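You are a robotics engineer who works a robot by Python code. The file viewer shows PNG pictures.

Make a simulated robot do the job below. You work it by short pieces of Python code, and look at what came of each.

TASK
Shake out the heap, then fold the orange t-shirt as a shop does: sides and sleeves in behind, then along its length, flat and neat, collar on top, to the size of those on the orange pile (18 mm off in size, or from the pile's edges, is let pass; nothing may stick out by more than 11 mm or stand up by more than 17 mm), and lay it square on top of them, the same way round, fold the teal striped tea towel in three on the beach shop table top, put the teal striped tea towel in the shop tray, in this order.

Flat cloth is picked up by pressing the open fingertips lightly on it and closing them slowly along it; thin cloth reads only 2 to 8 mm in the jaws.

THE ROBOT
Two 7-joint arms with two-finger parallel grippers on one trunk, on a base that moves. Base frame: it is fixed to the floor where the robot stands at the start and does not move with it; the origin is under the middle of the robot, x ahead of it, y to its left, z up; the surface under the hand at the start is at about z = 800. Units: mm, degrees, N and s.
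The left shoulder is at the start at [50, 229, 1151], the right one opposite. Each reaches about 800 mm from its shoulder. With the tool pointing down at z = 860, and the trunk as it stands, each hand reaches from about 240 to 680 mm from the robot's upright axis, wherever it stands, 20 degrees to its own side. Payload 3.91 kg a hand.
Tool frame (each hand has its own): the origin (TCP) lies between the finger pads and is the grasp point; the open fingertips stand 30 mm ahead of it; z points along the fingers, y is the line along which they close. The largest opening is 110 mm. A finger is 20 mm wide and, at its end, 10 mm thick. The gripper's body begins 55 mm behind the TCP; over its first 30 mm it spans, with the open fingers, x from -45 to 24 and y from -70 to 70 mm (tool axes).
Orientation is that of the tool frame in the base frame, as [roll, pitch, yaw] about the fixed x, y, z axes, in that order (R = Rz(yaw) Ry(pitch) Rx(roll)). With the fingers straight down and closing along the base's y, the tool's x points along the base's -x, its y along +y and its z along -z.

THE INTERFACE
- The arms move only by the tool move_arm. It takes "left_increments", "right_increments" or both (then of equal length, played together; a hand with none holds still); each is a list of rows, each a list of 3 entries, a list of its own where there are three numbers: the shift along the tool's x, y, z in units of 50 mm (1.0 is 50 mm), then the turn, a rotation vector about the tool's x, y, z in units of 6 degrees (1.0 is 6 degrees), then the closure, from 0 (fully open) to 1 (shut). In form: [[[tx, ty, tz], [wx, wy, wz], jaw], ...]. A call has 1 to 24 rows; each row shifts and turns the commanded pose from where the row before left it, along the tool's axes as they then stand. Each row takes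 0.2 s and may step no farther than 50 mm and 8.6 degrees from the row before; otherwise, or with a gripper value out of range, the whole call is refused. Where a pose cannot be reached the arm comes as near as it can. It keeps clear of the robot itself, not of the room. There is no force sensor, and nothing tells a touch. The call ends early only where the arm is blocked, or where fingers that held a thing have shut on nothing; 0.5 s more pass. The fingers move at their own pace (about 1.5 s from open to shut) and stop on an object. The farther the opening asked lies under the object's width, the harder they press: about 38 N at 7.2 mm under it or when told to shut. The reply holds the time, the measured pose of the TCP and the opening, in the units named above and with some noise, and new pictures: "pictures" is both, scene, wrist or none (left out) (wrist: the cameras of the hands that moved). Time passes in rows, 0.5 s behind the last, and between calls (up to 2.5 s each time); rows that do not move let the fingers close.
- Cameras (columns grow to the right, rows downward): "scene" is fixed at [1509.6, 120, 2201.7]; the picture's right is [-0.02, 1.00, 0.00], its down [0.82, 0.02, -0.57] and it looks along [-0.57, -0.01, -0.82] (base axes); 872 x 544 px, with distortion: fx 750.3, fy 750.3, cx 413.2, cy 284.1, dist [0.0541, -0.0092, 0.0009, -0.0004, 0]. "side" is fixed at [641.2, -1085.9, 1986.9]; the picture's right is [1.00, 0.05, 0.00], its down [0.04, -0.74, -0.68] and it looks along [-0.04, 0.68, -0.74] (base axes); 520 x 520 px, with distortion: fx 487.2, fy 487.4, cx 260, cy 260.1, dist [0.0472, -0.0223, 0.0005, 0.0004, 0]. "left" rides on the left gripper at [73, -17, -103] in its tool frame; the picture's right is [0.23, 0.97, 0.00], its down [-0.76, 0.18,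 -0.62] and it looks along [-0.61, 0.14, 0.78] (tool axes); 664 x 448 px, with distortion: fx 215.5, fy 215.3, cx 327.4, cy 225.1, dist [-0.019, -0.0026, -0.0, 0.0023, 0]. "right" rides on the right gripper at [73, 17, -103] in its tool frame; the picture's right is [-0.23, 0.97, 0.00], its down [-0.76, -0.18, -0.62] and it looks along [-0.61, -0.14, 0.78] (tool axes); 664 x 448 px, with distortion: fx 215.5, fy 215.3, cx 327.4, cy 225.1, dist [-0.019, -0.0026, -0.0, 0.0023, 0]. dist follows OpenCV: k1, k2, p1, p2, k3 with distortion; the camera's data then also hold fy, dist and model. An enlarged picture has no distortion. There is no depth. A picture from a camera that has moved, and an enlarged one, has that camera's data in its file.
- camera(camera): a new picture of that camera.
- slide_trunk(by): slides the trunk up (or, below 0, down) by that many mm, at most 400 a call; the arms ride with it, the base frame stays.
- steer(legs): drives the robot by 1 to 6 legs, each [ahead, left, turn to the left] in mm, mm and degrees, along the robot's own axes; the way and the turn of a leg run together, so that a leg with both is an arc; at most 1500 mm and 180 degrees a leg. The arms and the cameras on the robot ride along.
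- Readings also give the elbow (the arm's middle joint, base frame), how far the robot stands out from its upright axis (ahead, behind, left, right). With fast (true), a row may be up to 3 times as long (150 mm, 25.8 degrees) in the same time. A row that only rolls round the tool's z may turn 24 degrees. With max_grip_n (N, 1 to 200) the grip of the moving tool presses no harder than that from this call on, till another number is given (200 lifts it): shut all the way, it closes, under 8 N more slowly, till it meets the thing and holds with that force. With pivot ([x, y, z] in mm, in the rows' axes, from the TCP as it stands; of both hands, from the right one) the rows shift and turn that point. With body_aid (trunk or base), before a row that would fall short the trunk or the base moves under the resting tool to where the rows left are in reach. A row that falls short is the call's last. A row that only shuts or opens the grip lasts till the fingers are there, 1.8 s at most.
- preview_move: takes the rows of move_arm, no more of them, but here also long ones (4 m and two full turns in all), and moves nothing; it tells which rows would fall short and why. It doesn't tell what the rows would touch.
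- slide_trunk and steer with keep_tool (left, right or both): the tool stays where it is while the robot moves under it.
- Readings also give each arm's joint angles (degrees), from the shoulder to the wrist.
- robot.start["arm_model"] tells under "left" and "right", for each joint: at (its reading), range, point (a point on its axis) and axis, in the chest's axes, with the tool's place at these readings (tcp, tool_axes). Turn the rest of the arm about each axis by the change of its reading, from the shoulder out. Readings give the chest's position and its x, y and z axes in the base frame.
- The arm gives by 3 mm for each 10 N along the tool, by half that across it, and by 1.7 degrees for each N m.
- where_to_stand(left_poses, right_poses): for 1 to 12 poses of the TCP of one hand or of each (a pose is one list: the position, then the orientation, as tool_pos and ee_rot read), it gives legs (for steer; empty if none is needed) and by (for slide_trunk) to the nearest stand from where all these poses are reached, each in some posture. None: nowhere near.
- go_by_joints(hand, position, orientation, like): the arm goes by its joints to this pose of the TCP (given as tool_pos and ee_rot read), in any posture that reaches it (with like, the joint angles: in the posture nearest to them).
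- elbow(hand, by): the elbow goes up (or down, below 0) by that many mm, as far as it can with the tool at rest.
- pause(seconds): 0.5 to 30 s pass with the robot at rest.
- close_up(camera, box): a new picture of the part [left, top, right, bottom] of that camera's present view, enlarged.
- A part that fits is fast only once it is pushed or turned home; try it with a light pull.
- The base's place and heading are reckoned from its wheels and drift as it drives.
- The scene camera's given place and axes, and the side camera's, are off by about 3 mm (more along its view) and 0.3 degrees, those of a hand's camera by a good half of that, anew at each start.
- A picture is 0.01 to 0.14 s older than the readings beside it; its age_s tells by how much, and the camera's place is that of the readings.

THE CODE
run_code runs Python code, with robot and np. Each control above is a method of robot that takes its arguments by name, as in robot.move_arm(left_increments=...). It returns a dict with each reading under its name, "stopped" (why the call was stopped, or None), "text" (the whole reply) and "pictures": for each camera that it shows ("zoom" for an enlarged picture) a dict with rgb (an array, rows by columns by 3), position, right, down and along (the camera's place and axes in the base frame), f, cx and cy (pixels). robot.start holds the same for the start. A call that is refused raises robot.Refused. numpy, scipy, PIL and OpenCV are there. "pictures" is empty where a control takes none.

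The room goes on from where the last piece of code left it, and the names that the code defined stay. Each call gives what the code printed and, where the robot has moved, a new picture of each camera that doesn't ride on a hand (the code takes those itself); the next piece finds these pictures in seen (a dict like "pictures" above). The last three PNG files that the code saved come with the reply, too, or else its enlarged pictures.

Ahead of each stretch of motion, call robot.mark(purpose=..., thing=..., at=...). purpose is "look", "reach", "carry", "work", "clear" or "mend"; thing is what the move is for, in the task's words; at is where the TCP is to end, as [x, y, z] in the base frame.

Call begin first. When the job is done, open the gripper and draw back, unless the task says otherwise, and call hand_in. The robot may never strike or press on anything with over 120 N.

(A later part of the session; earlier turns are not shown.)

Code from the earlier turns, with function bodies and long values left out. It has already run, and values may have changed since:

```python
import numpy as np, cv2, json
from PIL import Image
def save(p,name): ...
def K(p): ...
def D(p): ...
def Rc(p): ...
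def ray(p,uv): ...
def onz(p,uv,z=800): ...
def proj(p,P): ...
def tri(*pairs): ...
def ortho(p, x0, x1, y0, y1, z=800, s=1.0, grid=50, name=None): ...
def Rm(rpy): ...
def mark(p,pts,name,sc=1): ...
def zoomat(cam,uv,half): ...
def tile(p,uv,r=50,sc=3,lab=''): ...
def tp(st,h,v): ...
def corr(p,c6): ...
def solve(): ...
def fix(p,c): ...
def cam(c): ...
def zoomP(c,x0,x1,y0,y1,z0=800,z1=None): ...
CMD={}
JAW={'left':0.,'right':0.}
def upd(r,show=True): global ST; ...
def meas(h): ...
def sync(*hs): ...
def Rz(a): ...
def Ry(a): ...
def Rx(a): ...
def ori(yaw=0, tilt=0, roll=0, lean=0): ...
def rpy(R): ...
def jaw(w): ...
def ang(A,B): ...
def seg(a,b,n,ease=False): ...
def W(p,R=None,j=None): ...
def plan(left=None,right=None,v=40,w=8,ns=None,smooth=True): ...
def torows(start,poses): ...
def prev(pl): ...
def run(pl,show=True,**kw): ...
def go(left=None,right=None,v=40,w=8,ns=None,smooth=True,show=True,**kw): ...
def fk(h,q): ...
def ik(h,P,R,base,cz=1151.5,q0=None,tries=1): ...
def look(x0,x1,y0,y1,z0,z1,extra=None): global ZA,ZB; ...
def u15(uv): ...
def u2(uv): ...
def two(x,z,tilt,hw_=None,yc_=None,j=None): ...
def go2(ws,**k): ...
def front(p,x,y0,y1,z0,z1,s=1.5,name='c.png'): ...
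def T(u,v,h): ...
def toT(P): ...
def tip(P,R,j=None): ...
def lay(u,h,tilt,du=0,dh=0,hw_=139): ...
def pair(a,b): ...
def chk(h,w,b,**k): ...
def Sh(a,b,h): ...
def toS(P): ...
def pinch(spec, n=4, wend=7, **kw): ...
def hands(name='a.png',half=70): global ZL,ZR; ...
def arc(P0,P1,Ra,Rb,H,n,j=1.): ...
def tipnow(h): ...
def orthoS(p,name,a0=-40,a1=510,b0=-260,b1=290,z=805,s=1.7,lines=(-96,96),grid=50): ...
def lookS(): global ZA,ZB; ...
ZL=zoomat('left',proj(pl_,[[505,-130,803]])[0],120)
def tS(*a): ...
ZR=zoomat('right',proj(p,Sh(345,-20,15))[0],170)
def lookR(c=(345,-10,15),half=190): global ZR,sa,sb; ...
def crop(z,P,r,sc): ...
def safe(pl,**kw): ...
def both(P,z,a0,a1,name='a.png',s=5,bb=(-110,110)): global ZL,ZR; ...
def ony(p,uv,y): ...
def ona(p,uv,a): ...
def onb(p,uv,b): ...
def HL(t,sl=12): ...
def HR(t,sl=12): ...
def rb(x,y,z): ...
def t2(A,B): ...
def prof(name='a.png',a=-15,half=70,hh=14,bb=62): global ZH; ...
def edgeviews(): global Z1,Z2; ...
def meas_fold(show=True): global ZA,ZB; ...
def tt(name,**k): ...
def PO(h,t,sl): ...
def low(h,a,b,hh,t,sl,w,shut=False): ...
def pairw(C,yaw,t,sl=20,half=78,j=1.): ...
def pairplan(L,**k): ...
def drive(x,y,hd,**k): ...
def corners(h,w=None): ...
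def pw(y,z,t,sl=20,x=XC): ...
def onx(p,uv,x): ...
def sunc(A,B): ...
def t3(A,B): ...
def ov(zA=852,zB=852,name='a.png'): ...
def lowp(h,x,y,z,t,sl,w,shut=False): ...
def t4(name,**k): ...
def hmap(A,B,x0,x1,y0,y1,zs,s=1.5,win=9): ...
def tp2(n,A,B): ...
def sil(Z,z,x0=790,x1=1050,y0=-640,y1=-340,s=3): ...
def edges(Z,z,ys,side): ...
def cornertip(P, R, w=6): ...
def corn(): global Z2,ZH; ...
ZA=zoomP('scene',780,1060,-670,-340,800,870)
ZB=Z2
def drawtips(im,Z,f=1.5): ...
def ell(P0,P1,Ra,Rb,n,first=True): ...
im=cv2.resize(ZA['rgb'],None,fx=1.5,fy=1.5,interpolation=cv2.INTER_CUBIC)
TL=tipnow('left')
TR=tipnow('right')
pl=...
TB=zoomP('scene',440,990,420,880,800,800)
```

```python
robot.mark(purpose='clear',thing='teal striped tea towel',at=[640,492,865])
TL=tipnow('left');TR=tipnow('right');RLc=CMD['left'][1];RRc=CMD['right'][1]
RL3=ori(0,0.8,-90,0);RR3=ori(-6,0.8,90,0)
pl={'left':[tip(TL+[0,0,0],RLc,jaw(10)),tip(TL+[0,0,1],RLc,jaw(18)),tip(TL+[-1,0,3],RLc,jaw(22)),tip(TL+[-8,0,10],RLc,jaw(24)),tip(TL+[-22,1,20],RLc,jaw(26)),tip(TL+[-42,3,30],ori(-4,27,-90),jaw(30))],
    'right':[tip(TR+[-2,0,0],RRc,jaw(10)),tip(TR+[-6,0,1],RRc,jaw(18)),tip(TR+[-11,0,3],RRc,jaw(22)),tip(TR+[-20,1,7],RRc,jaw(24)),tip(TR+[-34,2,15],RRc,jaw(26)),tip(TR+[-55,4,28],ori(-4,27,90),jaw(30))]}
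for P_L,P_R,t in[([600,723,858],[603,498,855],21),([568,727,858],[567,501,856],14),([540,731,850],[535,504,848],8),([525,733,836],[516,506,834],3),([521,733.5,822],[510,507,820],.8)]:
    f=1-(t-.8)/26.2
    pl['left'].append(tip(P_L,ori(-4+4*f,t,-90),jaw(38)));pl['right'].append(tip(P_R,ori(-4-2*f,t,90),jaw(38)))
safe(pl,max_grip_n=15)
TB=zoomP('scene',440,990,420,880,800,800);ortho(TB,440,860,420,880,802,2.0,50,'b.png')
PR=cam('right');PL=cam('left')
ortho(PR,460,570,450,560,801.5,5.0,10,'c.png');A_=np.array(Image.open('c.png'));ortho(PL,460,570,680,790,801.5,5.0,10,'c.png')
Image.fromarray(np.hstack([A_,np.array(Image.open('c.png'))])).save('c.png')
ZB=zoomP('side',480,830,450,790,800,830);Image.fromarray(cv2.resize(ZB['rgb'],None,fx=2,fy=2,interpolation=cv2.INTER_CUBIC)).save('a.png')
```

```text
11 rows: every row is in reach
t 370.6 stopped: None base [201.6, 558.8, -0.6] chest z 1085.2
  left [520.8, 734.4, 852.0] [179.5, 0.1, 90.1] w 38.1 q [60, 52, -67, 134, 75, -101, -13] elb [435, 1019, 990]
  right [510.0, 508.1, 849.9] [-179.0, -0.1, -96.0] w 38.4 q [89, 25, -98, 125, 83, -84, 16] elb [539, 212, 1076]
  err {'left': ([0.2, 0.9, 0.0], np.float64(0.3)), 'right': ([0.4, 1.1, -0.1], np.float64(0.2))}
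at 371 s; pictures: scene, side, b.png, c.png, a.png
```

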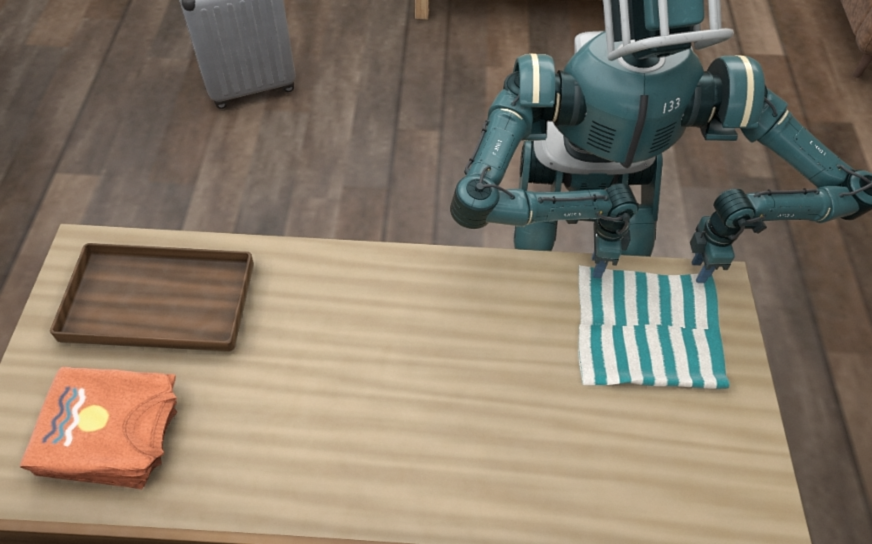

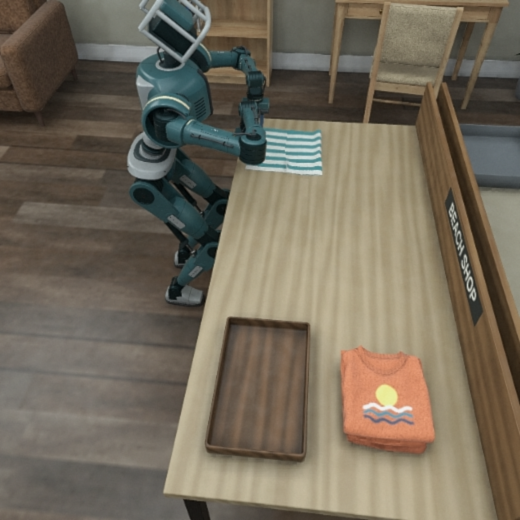

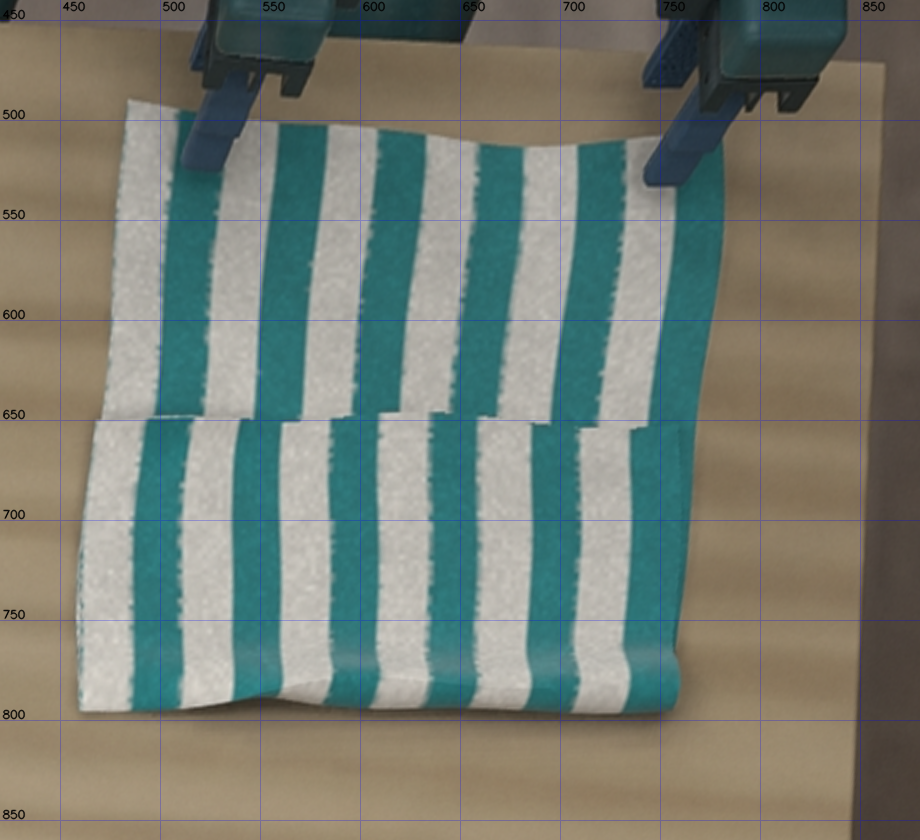

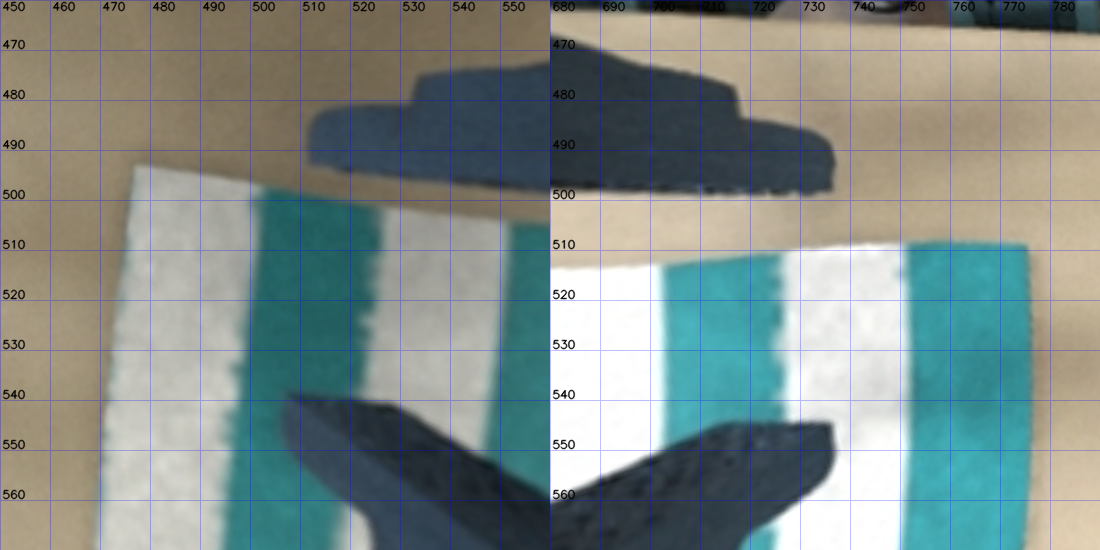

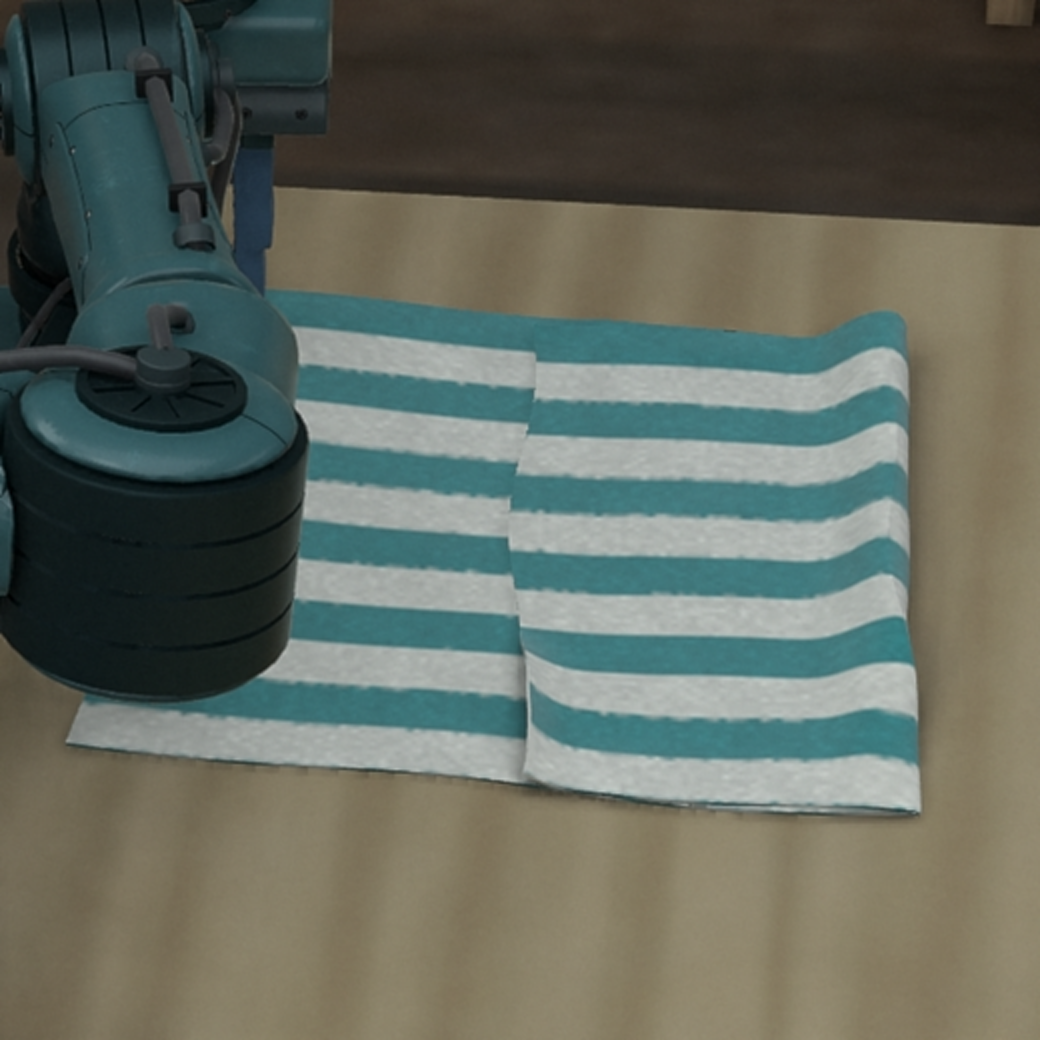

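```python
robot.mark(purpose='reach',thing='teal striped tea towel',at=[512,511,830])
RL3=ori(1,0.6,-90,0);RR3=ori(-6,0.7,90,0)
pl={'left':[tip([523,735,812],RL3,jaw(38)),tip([523.5,735,805],RL3,jaw(38)),tip([523.5,735,801],RL3,jaw(38))],
    'right':[tip([512,510,810],RR3,jaw(38)),tip([512.5,510,803],RR3,jaw(38)),tip([512.5,510,799],RR3,jaw(38))]}
safe(pl,max_grip_n=15)
hands('a.png',70)
```

```text
3 rows: every row is in reach
t 371.5 stopped: None base [201.6, 558.8, -0.6] chest z 1085.4
  left [523.9, 735.8, 832.5] [179.4, 0.1, 91.0] w 38.1 q [58, 53, -69, 133, 72, -98, -13] elb [430, 1020, 983]
  right [512.7, 510.7, 830.8] [-179.3, -0.1, -96.0] w 38.4 q [87, 24, -100, 123, 80, -82, 15] elb [539, 215, 1065]
  err {'left': ([0.7, 0.8, 1.5], np.float64(0.1)), 'right': ([0.6, 0.7, 1.8], np.float64(0.1))}
at 372 s; pictures: scene, side, a.png
```

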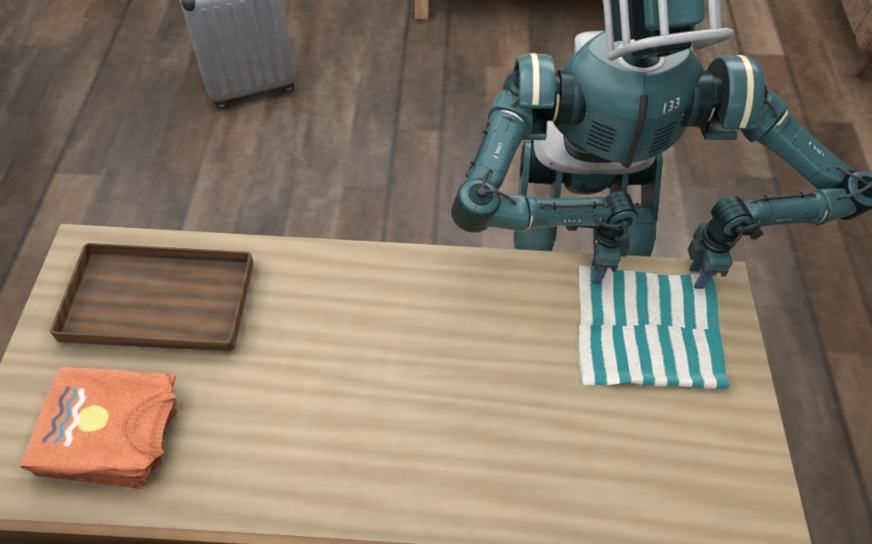

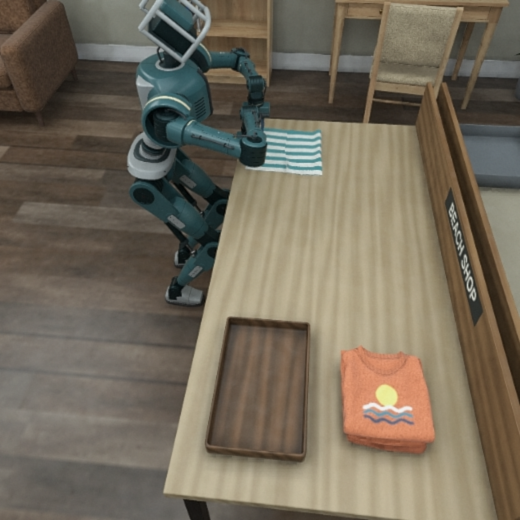

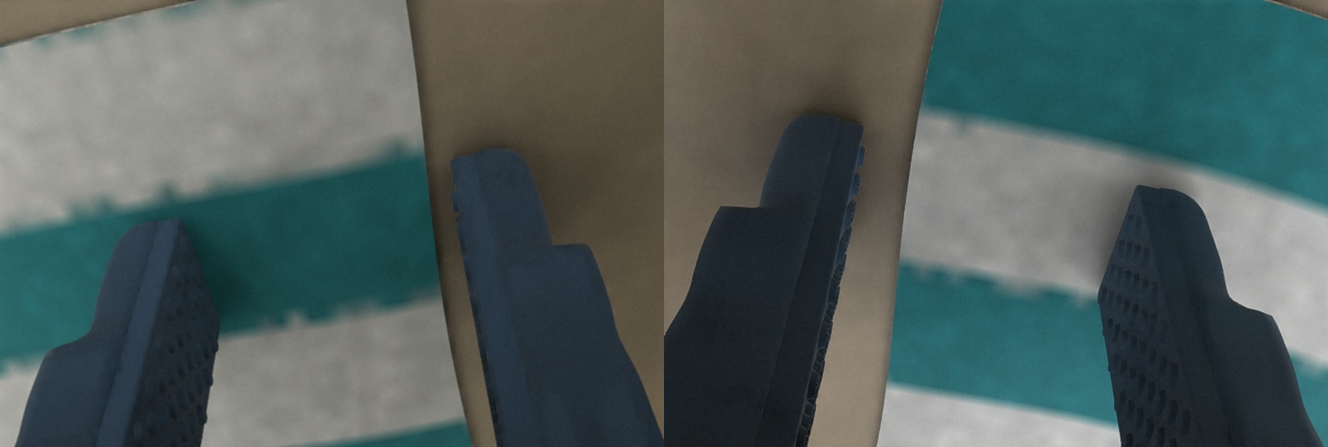

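```python
robot.mark(purpose='work',thing='teal striped tea towel',at=[742,492,850])
CMD['left']=(CMD['left'][0]+[0,0,-.4],CMD['left'][1])
CMD['left']=(CMD['left'][0]+[0,0,.4],CMD['left'][1])
pinch({'left':1,'right':-1},n=6,wend=6,max_grip_n=15)
hands('a.png',70)
```

```text
t 373.6 stopped: None base [201.6, 558.8, -0.6] chest z 1085.2
  left [540.0, 735.5, 833.0] [179.3, 0.3, 90.9] w 2.7 q [58, 52, -68, 130, 72, -98, -16] elb [435, 1016, 983]
  right [528.7, 509.5, 831.0] [-179.0, 0.5, -95.9] w 2.7 q [87, 25, -100, 121, 81, -82, 12] elb [538, 211, 1065]
  err {'left': ([0.8, 0.2, 2.0], np.float64(0.3)), 'right': ([0.7, 1.1, 2.0], np.float64(0.6))}
at 374 s; pictures: scene, side, a.png
```

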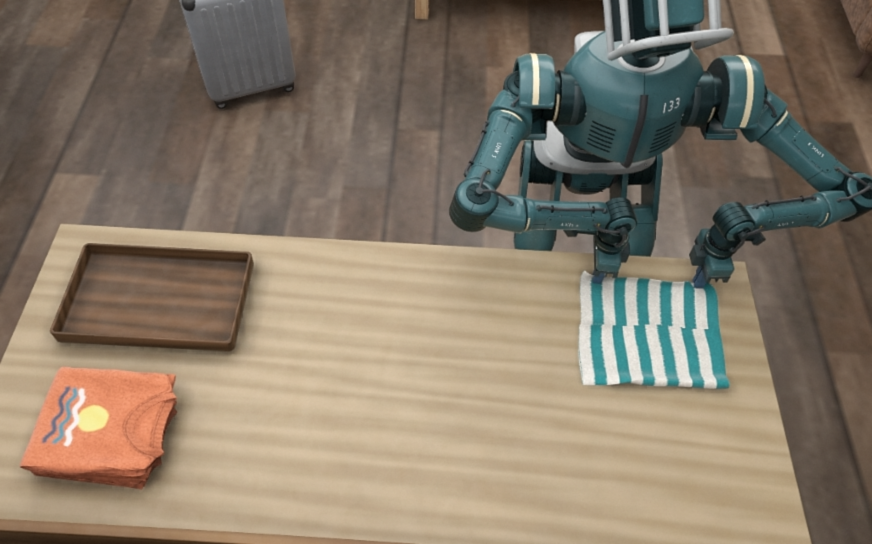

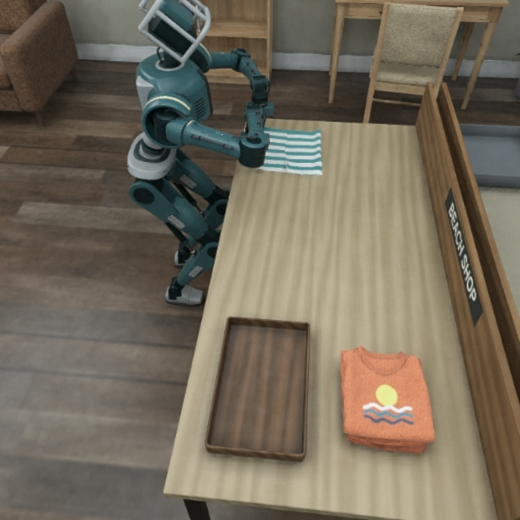

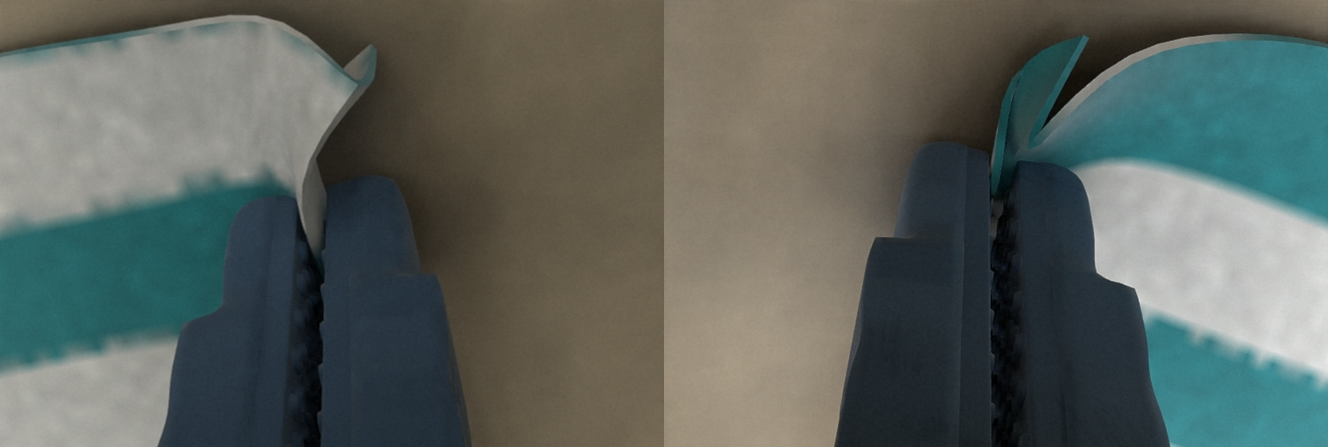

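```python
TL=tipnow('left');TR=tipnow('right')
pl={'left':arc(TL,np.array([749,717,823.]),CMD['left'][1],ori(-3,-20,-90,0),68,14),'right':arc(TR,np.array([732.5,490.5,821.]),CMD['right'][1],ori(-5,-20,90,0),68,14)}
safe(pl,max_grip_n=15)
look(600,840,430,800,800,850)
hands('c.png',130)
```

```text
14 rows: every row is in reach
t 376.9 stopped: None base [201.6, 558.8, -0.6] chest z 1085.8
  left [760.6, 716.3, 851.1] [-160.0, -0.2, 86.9] w 2.4 q [84, 15, -88, 45, 94, -104, -62] elb [557, 845, 1053]
  right [743.2, 490.2, 849.0] [160.2, -0.2, -95.0] w 2.7 q [85, 5, -93, 43, 102, -99, -47] elb [560, 317, 1059]
  err {'left': ([1.4, -0.2, -0.1], np.float64(0.2)), 'right': ([0.5, 0.6, -0.2], np.float64(0.3))}
at 377 s; pictures: scene, side, a.png, b.png, c.png
```

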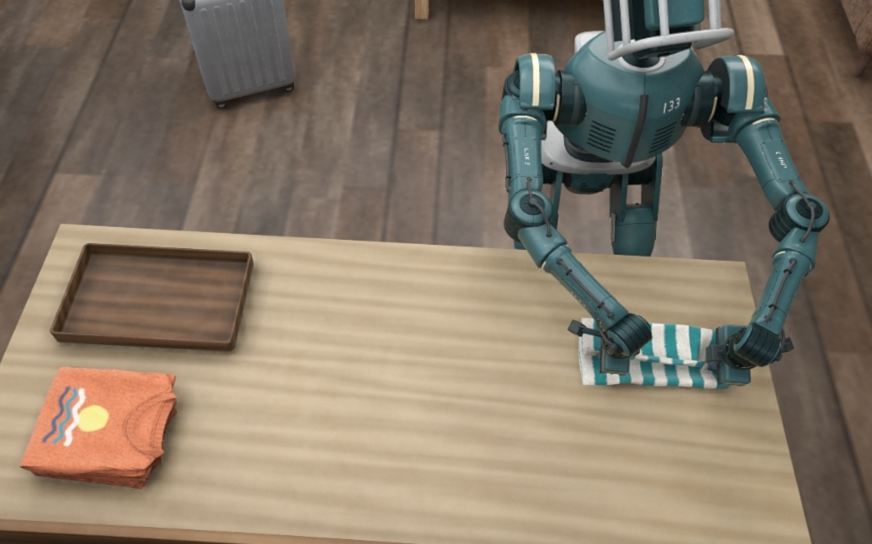

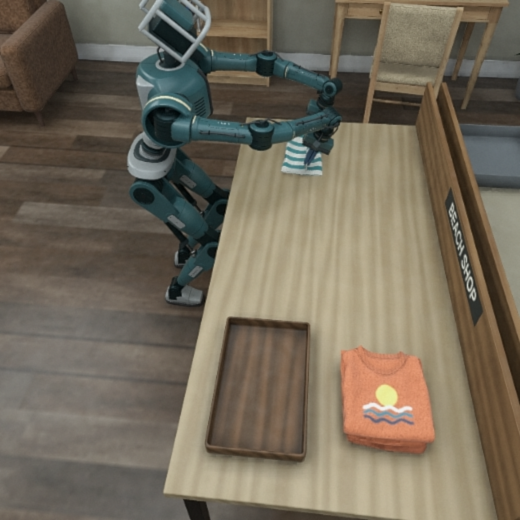

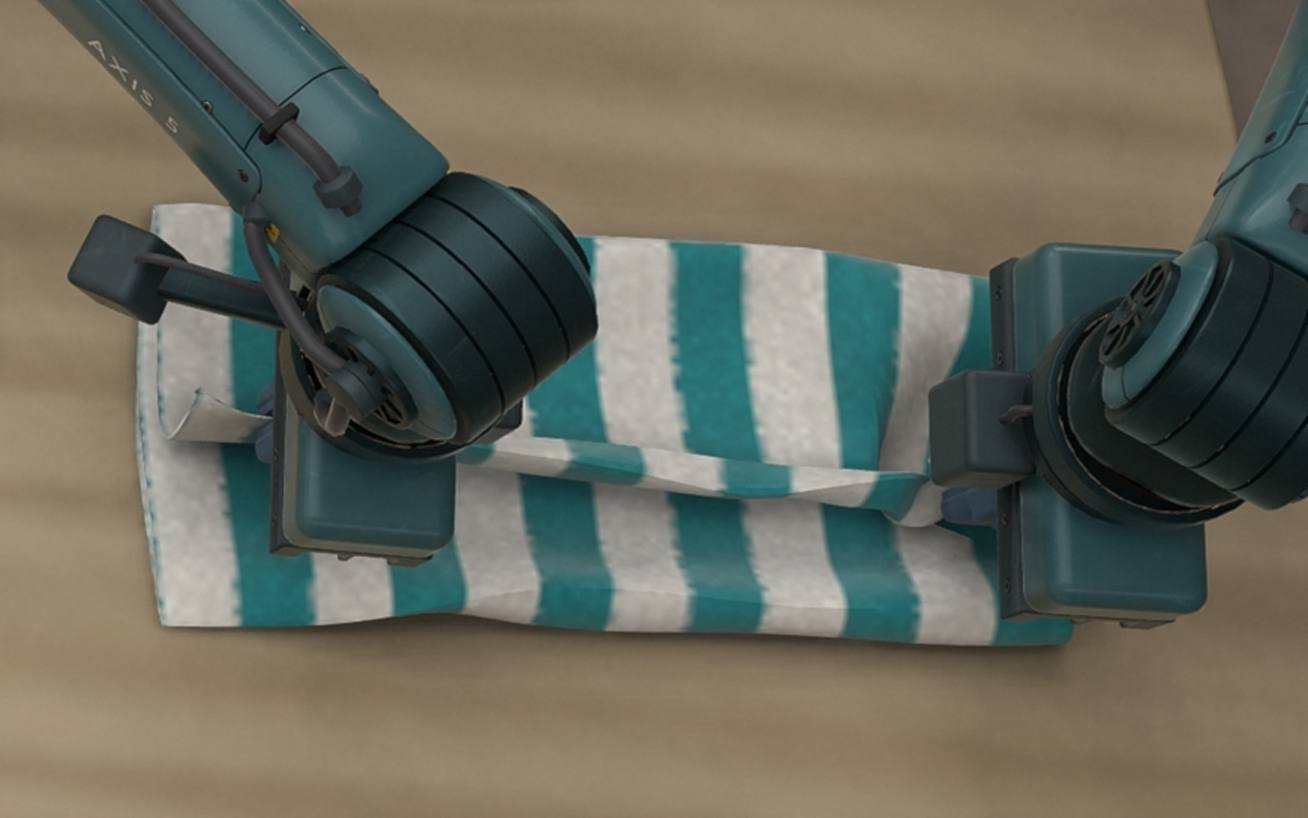

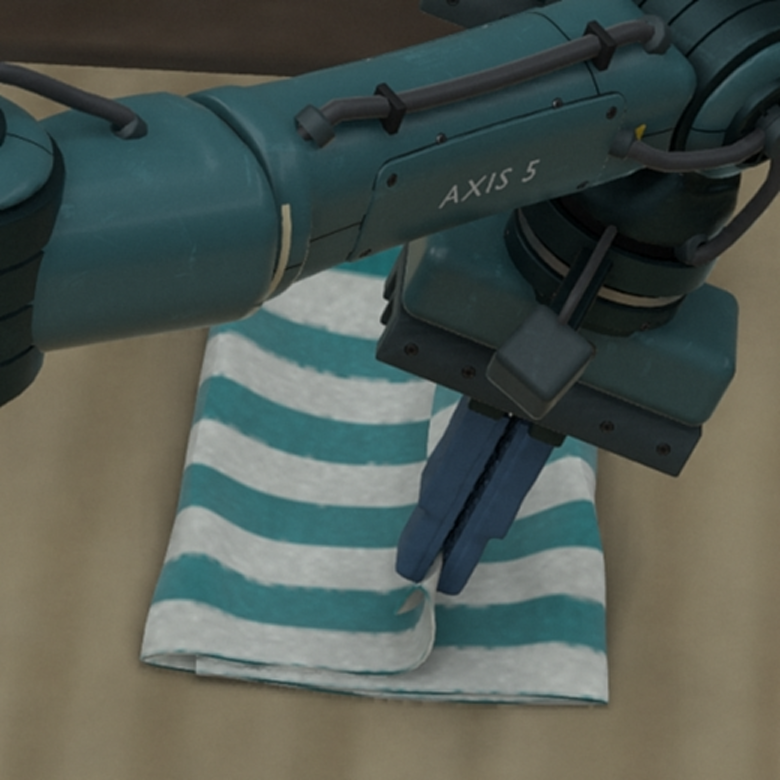

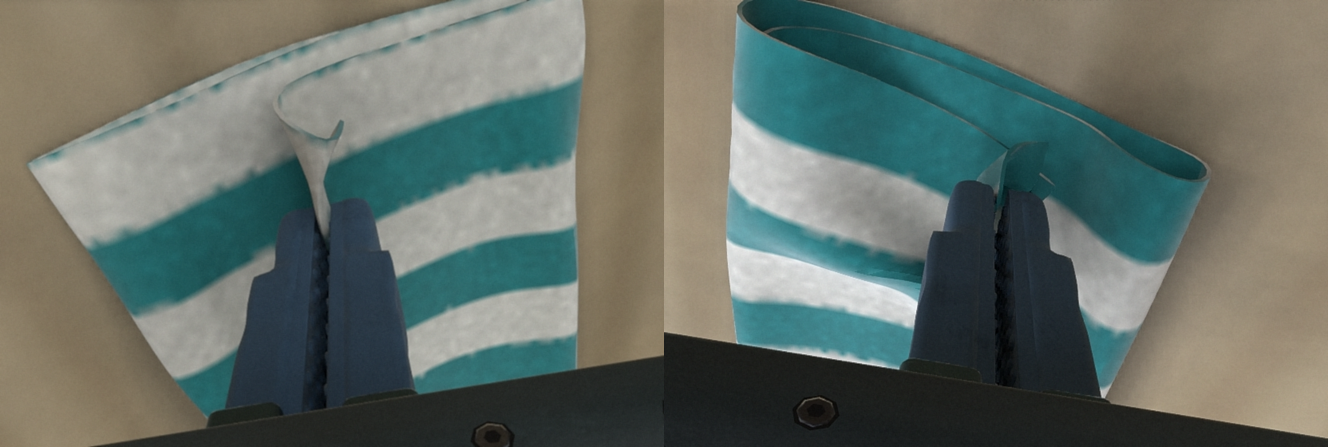

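```python
print(tri((ZA,u15([153,210])),(ZB,u15([142,660]))))
print('near fold',onz(ZA,u15([[153,207],[230,206],[600,236],[800,247],[985,275]]),815).round(1))
print('hem1 corner',onz(ZB,u15([196,675]),803))
print('left loop',onz(ZL,[[738-664,12],[1208-664,172]],810).round(1),'hem1 left',onz(ZL,[768-664,33],807))
print('right cam near/far',onz(ZR,[[585,30],[30,162]],805).round(1))
```

```text
(array([634.6, 474.1, 801.7]), [0.6, 0.6])
near fold [[642.4 470.6 815. ]
 [641.3 497.1 815. ]
 [650.5 622.5 815. ]
 [653.4 690.2 815. ]
 [663.1 751.3 815. ]]
hem1 corner [653.09915785 465.67927048 803.        ]
left loop [[657.8 749.2 810. ]
 [797.4 743.7 810. ]] hem1 left [665.29973319 745.00269025 807.        ]
right cam near/far [[639.2 476.7 805. ]
 [795.2 447.5 805. ]]
at 377 s; pictures: none, as the robot has not moved
```

```python
robot.mark(purpose='clear',thing='teal striped tea towel',at=[660,497,905])
TL=tipnow('left');TR=tipnow('right')
pl={'left':[],'right':[]}
for dx,dz,t,w in[(2,0,-20,10),(6,1,-19,18),(11,3,-17,22),(21,8,-13,24),(35,16,-7,26),(46,30,-2,28),(42,50,1,32),(18,62,2,38),(-16,66,3,44),(-50,62,3,48),(-72,56,3,50)]:
    pl['left'].append(tip(TL+[dx,min(4,dz*.5),dz],ori(-3,t,-90),jaw(w)));pl['right'].append(tip(TR+[dx,min(6,dz*.2),dz],ori(-5,t,90),jaw(w)))
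safe(pl,max_grip_n=15)
look(620,820,440,790,800,830)
PR=cam('right');PL=cam('left')
Image.fromarray(cv2.resize(np.vstack([PR['rgb'][:300],PL['rgb'][:300]]),None,fx=2,fy=2,interpolation=cv2.INTER_CUBIC)).save('c.png')
```

```text
11 rows: every row is in reach
t 379.7 stopped: None base [201.7, 558.8, -0.6] chest z 1083.6
  left [676.1, 721.6, 909.3] [177.0, 0.1, 87.0] w 50.7 q [88, 41, -85, 101, 87, -92, -33] elb [501, 973, 1079]
  right [659.7, 496.6, 907.3] [-177.1, 0.1, -95.0] w 50.7 q [96, 24, -95, 97, 92, -86, -12] elb [540, 218, 1112]
  err {'left': ([0.7, 0.5, 0.3], np.float64(0.1)), 'right': ([0.8, -0.0, 0.3], np.float64(0.1))}
at 380 s; pictures: scene, side, a.png, b.png, c.png
```

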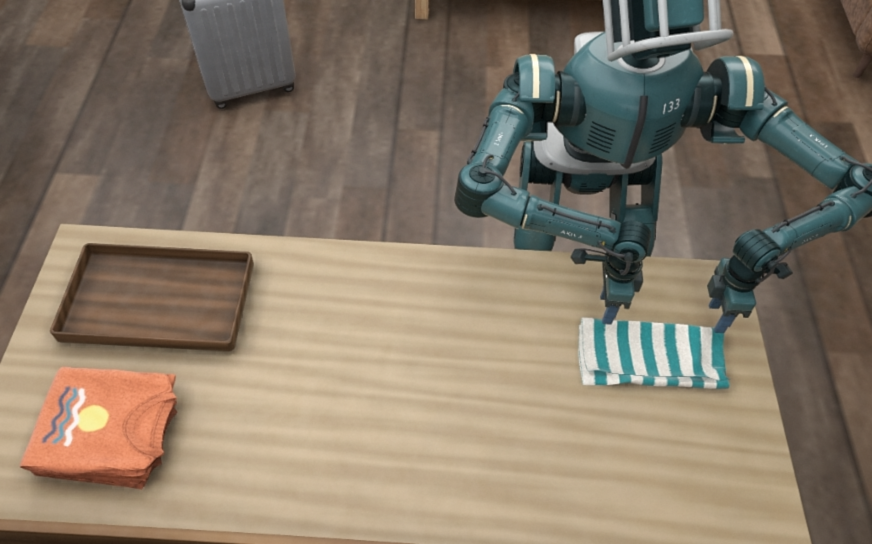

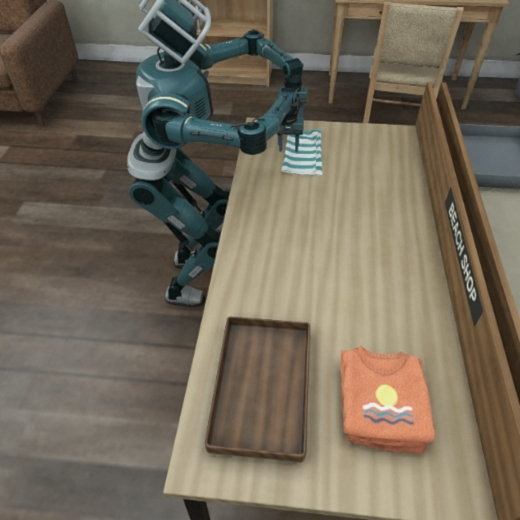

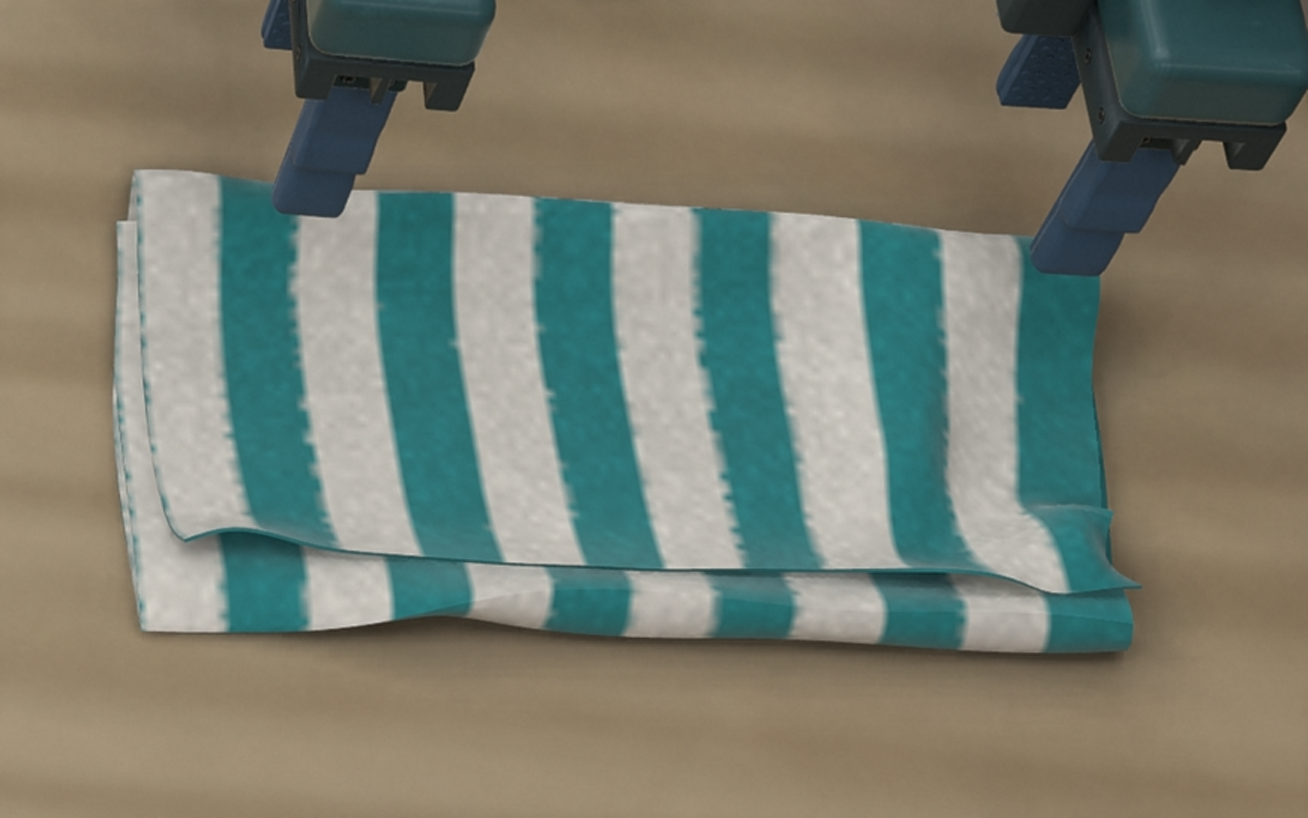

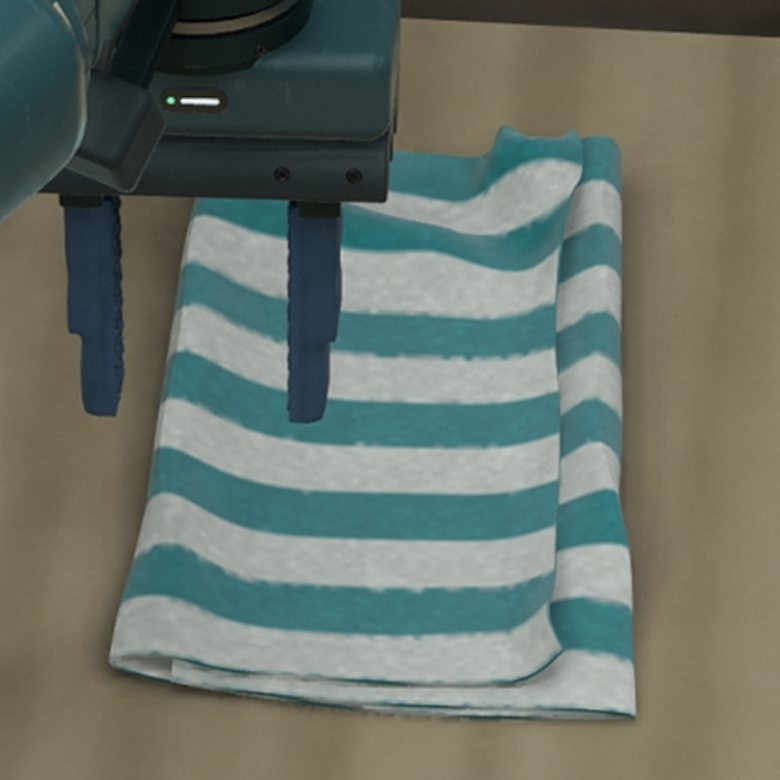

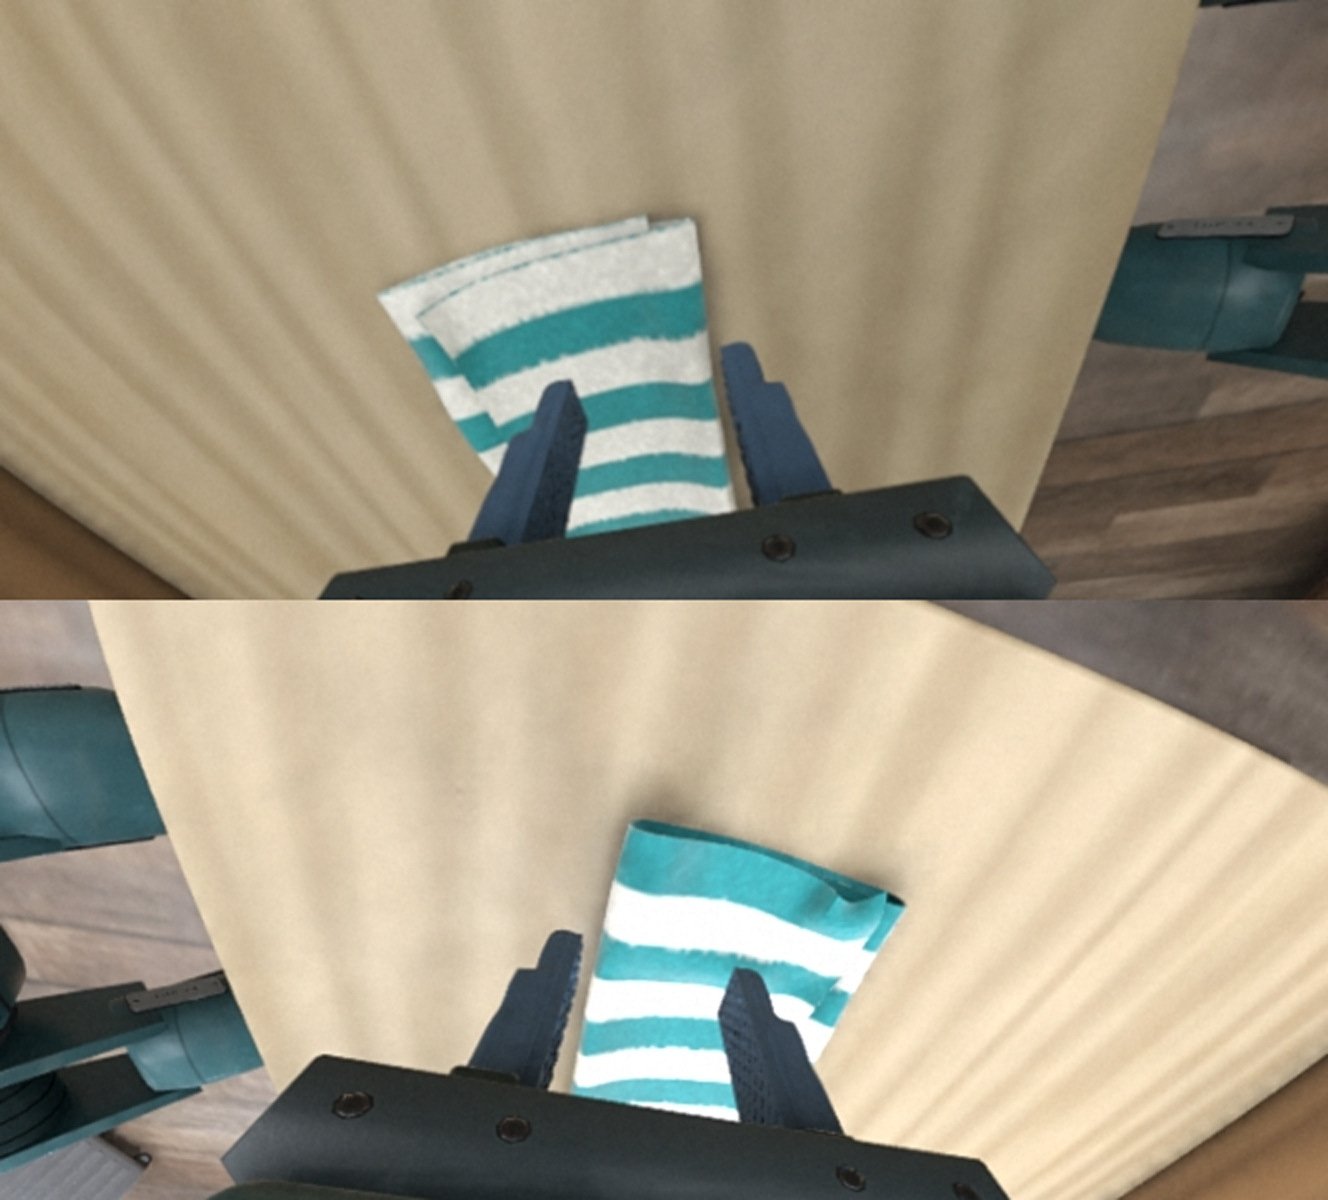

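```python
ZA1=zoomP('scene',730,810,690,780,800,835);ZB1=zoomP('side',720,815,680,780,800,835)
Image.fromarray(cv2.resize(ZA1['rgb'],None,fx=1.5,fy=1.5,interpolation=cv2.INTER_CUBIC)).save('a.png')
Image.fromarray(cv2.resize(ZB1['rgb'],None,fx=1.5,fy=1.5,interpolation=cv2.INTER_CUBIC)).save('b.png')
p=cam('left');ZL=zoomat('left',proj(p,[735,735,815])[0],85);Image.fromarray(cv2.resize(ZL['rgb'],None,fx=2,fy=2,interpolation=cv2.INTER_CUBIC)).save('c.png')
print('kink',tri((ZA,u15([1111,511])),(ZB,u15([503,127]))))
print('corner',tri((ZA,u15([1141,586])),(ZB,u15([575,129]))))
print('hem white/teal',tri((ZA,u15([1066,592])),(ZB,u15([582,163]))))
print('hem mid',tri((ZA,u15([662,568])),(ZB,u15([559,393]))))
print('hem right corner',tri((ZA,u15([185,540])),(ZB,u15([562,651]))))
print('hem right pinch',tri((ZA,u15([245,531])),(ZB,u15([549,602]))))
```

```text
kink (array([758.2, 752.5, 820.5]), [0.1, 0.1])
corner (array([782.3, 757.1, 817.9]), [0.2, 0.2])
hem white/teal (array([784.6, 734.3, 818.9]), [0.6, 0.6])
hem mid (array([774.7, 617.6, 809.1]), [0.0, 0.0])
hem right corner (array([772. , 472.8, 815.9]), [0.1, 0.1])
hem right pinch (array([769. , 491.1, 819.4]), [1.4, 1.4])
at 380 s; pictures: a.png, b.png, c.png
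```

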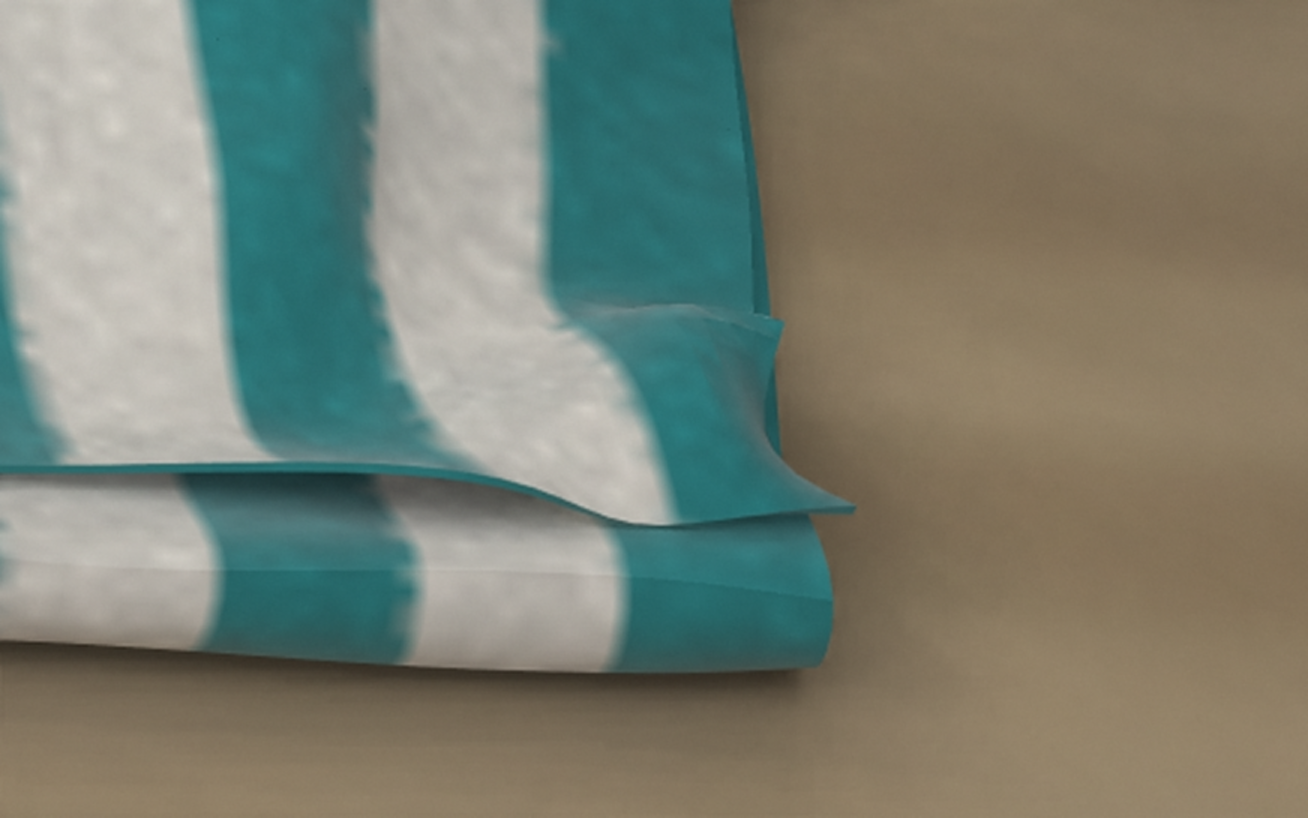

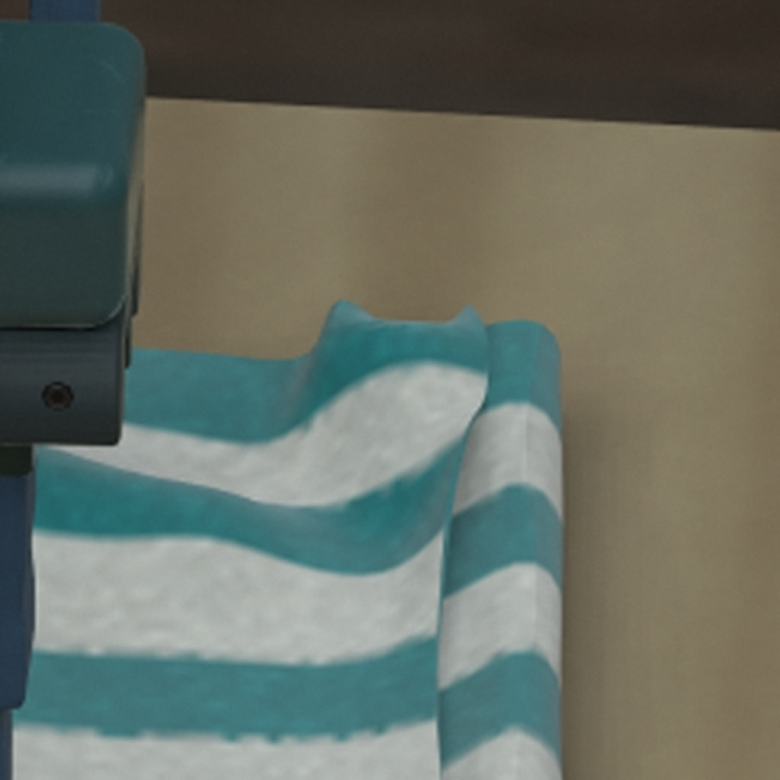

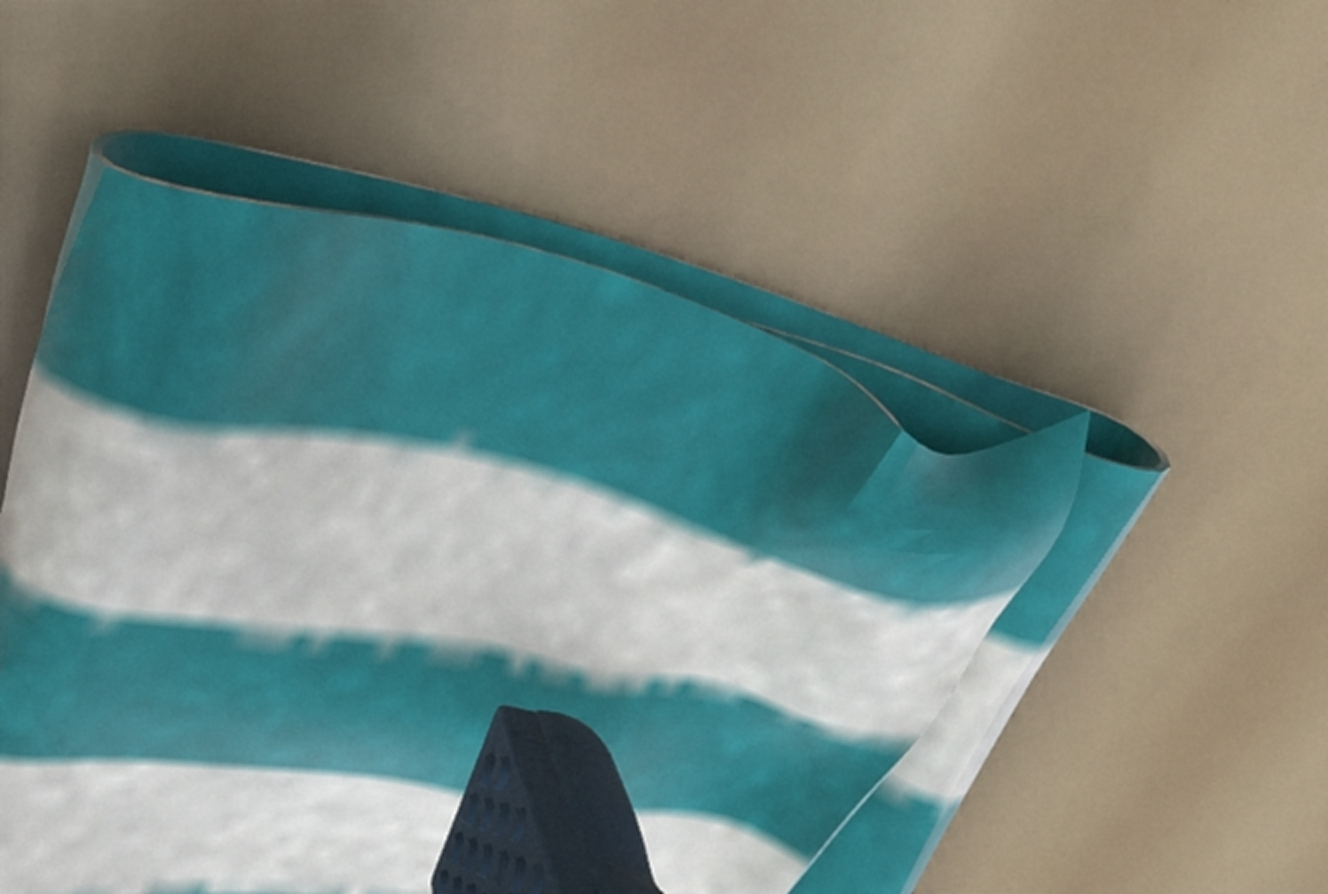

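```python
robot.mark(purpose='work',thing='teal striped tea towel',at=[720,581,833])
RLp=ori(-2,0,-90,0);RRp=ori(-2,0,90,0)
TL=tipnow('left');TR=tipnow('right')
A1=np.array([728.5,733,0]);B1=np.array([720,578,0]);A2=np.array([724,657,0]);B2=np.array([709,490,0])
def two(L,R):
    return {'left':[tip(p,RLp,jaw(w)) for p,w in L],'right':[tip(p,RRp,jaw(w)) for p,w in R]}
L=[];R=[]
for u,z,w in[(.2,876,66),(.45,870,82),(.7,861,98),(.9,850,110),(1,838,110),(1,824,110),(1,812,110),(1,803,110),(1,802.5,110),(1,802.5,110)]:
    p=TL+(A1-TL)*u;p[2]=z;L.append((p,w));p=TR+(B1-TR)*u;p[2]=z-2;R.append((p,w))
pl=two(L,R);safe(pl,max_grip_n=15)
look(620,820,440,790,800,830)
```

```text
10 rows: every row is in reach
t 381.8 stopped: None base [201.6, 558.8, -0.6] chest z 1085.1
  left [729.6, 733.4, 837.5] [-179.5, 0.1, 88.0] w 110.2 q [82, 35, -89, 83, 84, -86, -44] elb [518, 944, 1050]
  right [720.0, 579.4, 832.3] [179.8, -0.1, -91.9] w 110.2 q [87, 3, -98, 64, 91, -82, -27] elb [561, 330, 1065]
  err {'left': ([1.1, 0.4, 5.0], np.float64(0.5)), 'right': ([0.0, 1.4, 1.8], np.float64(0.2))}
at 382 s; pictures: scene, side, a.png, b.png
```

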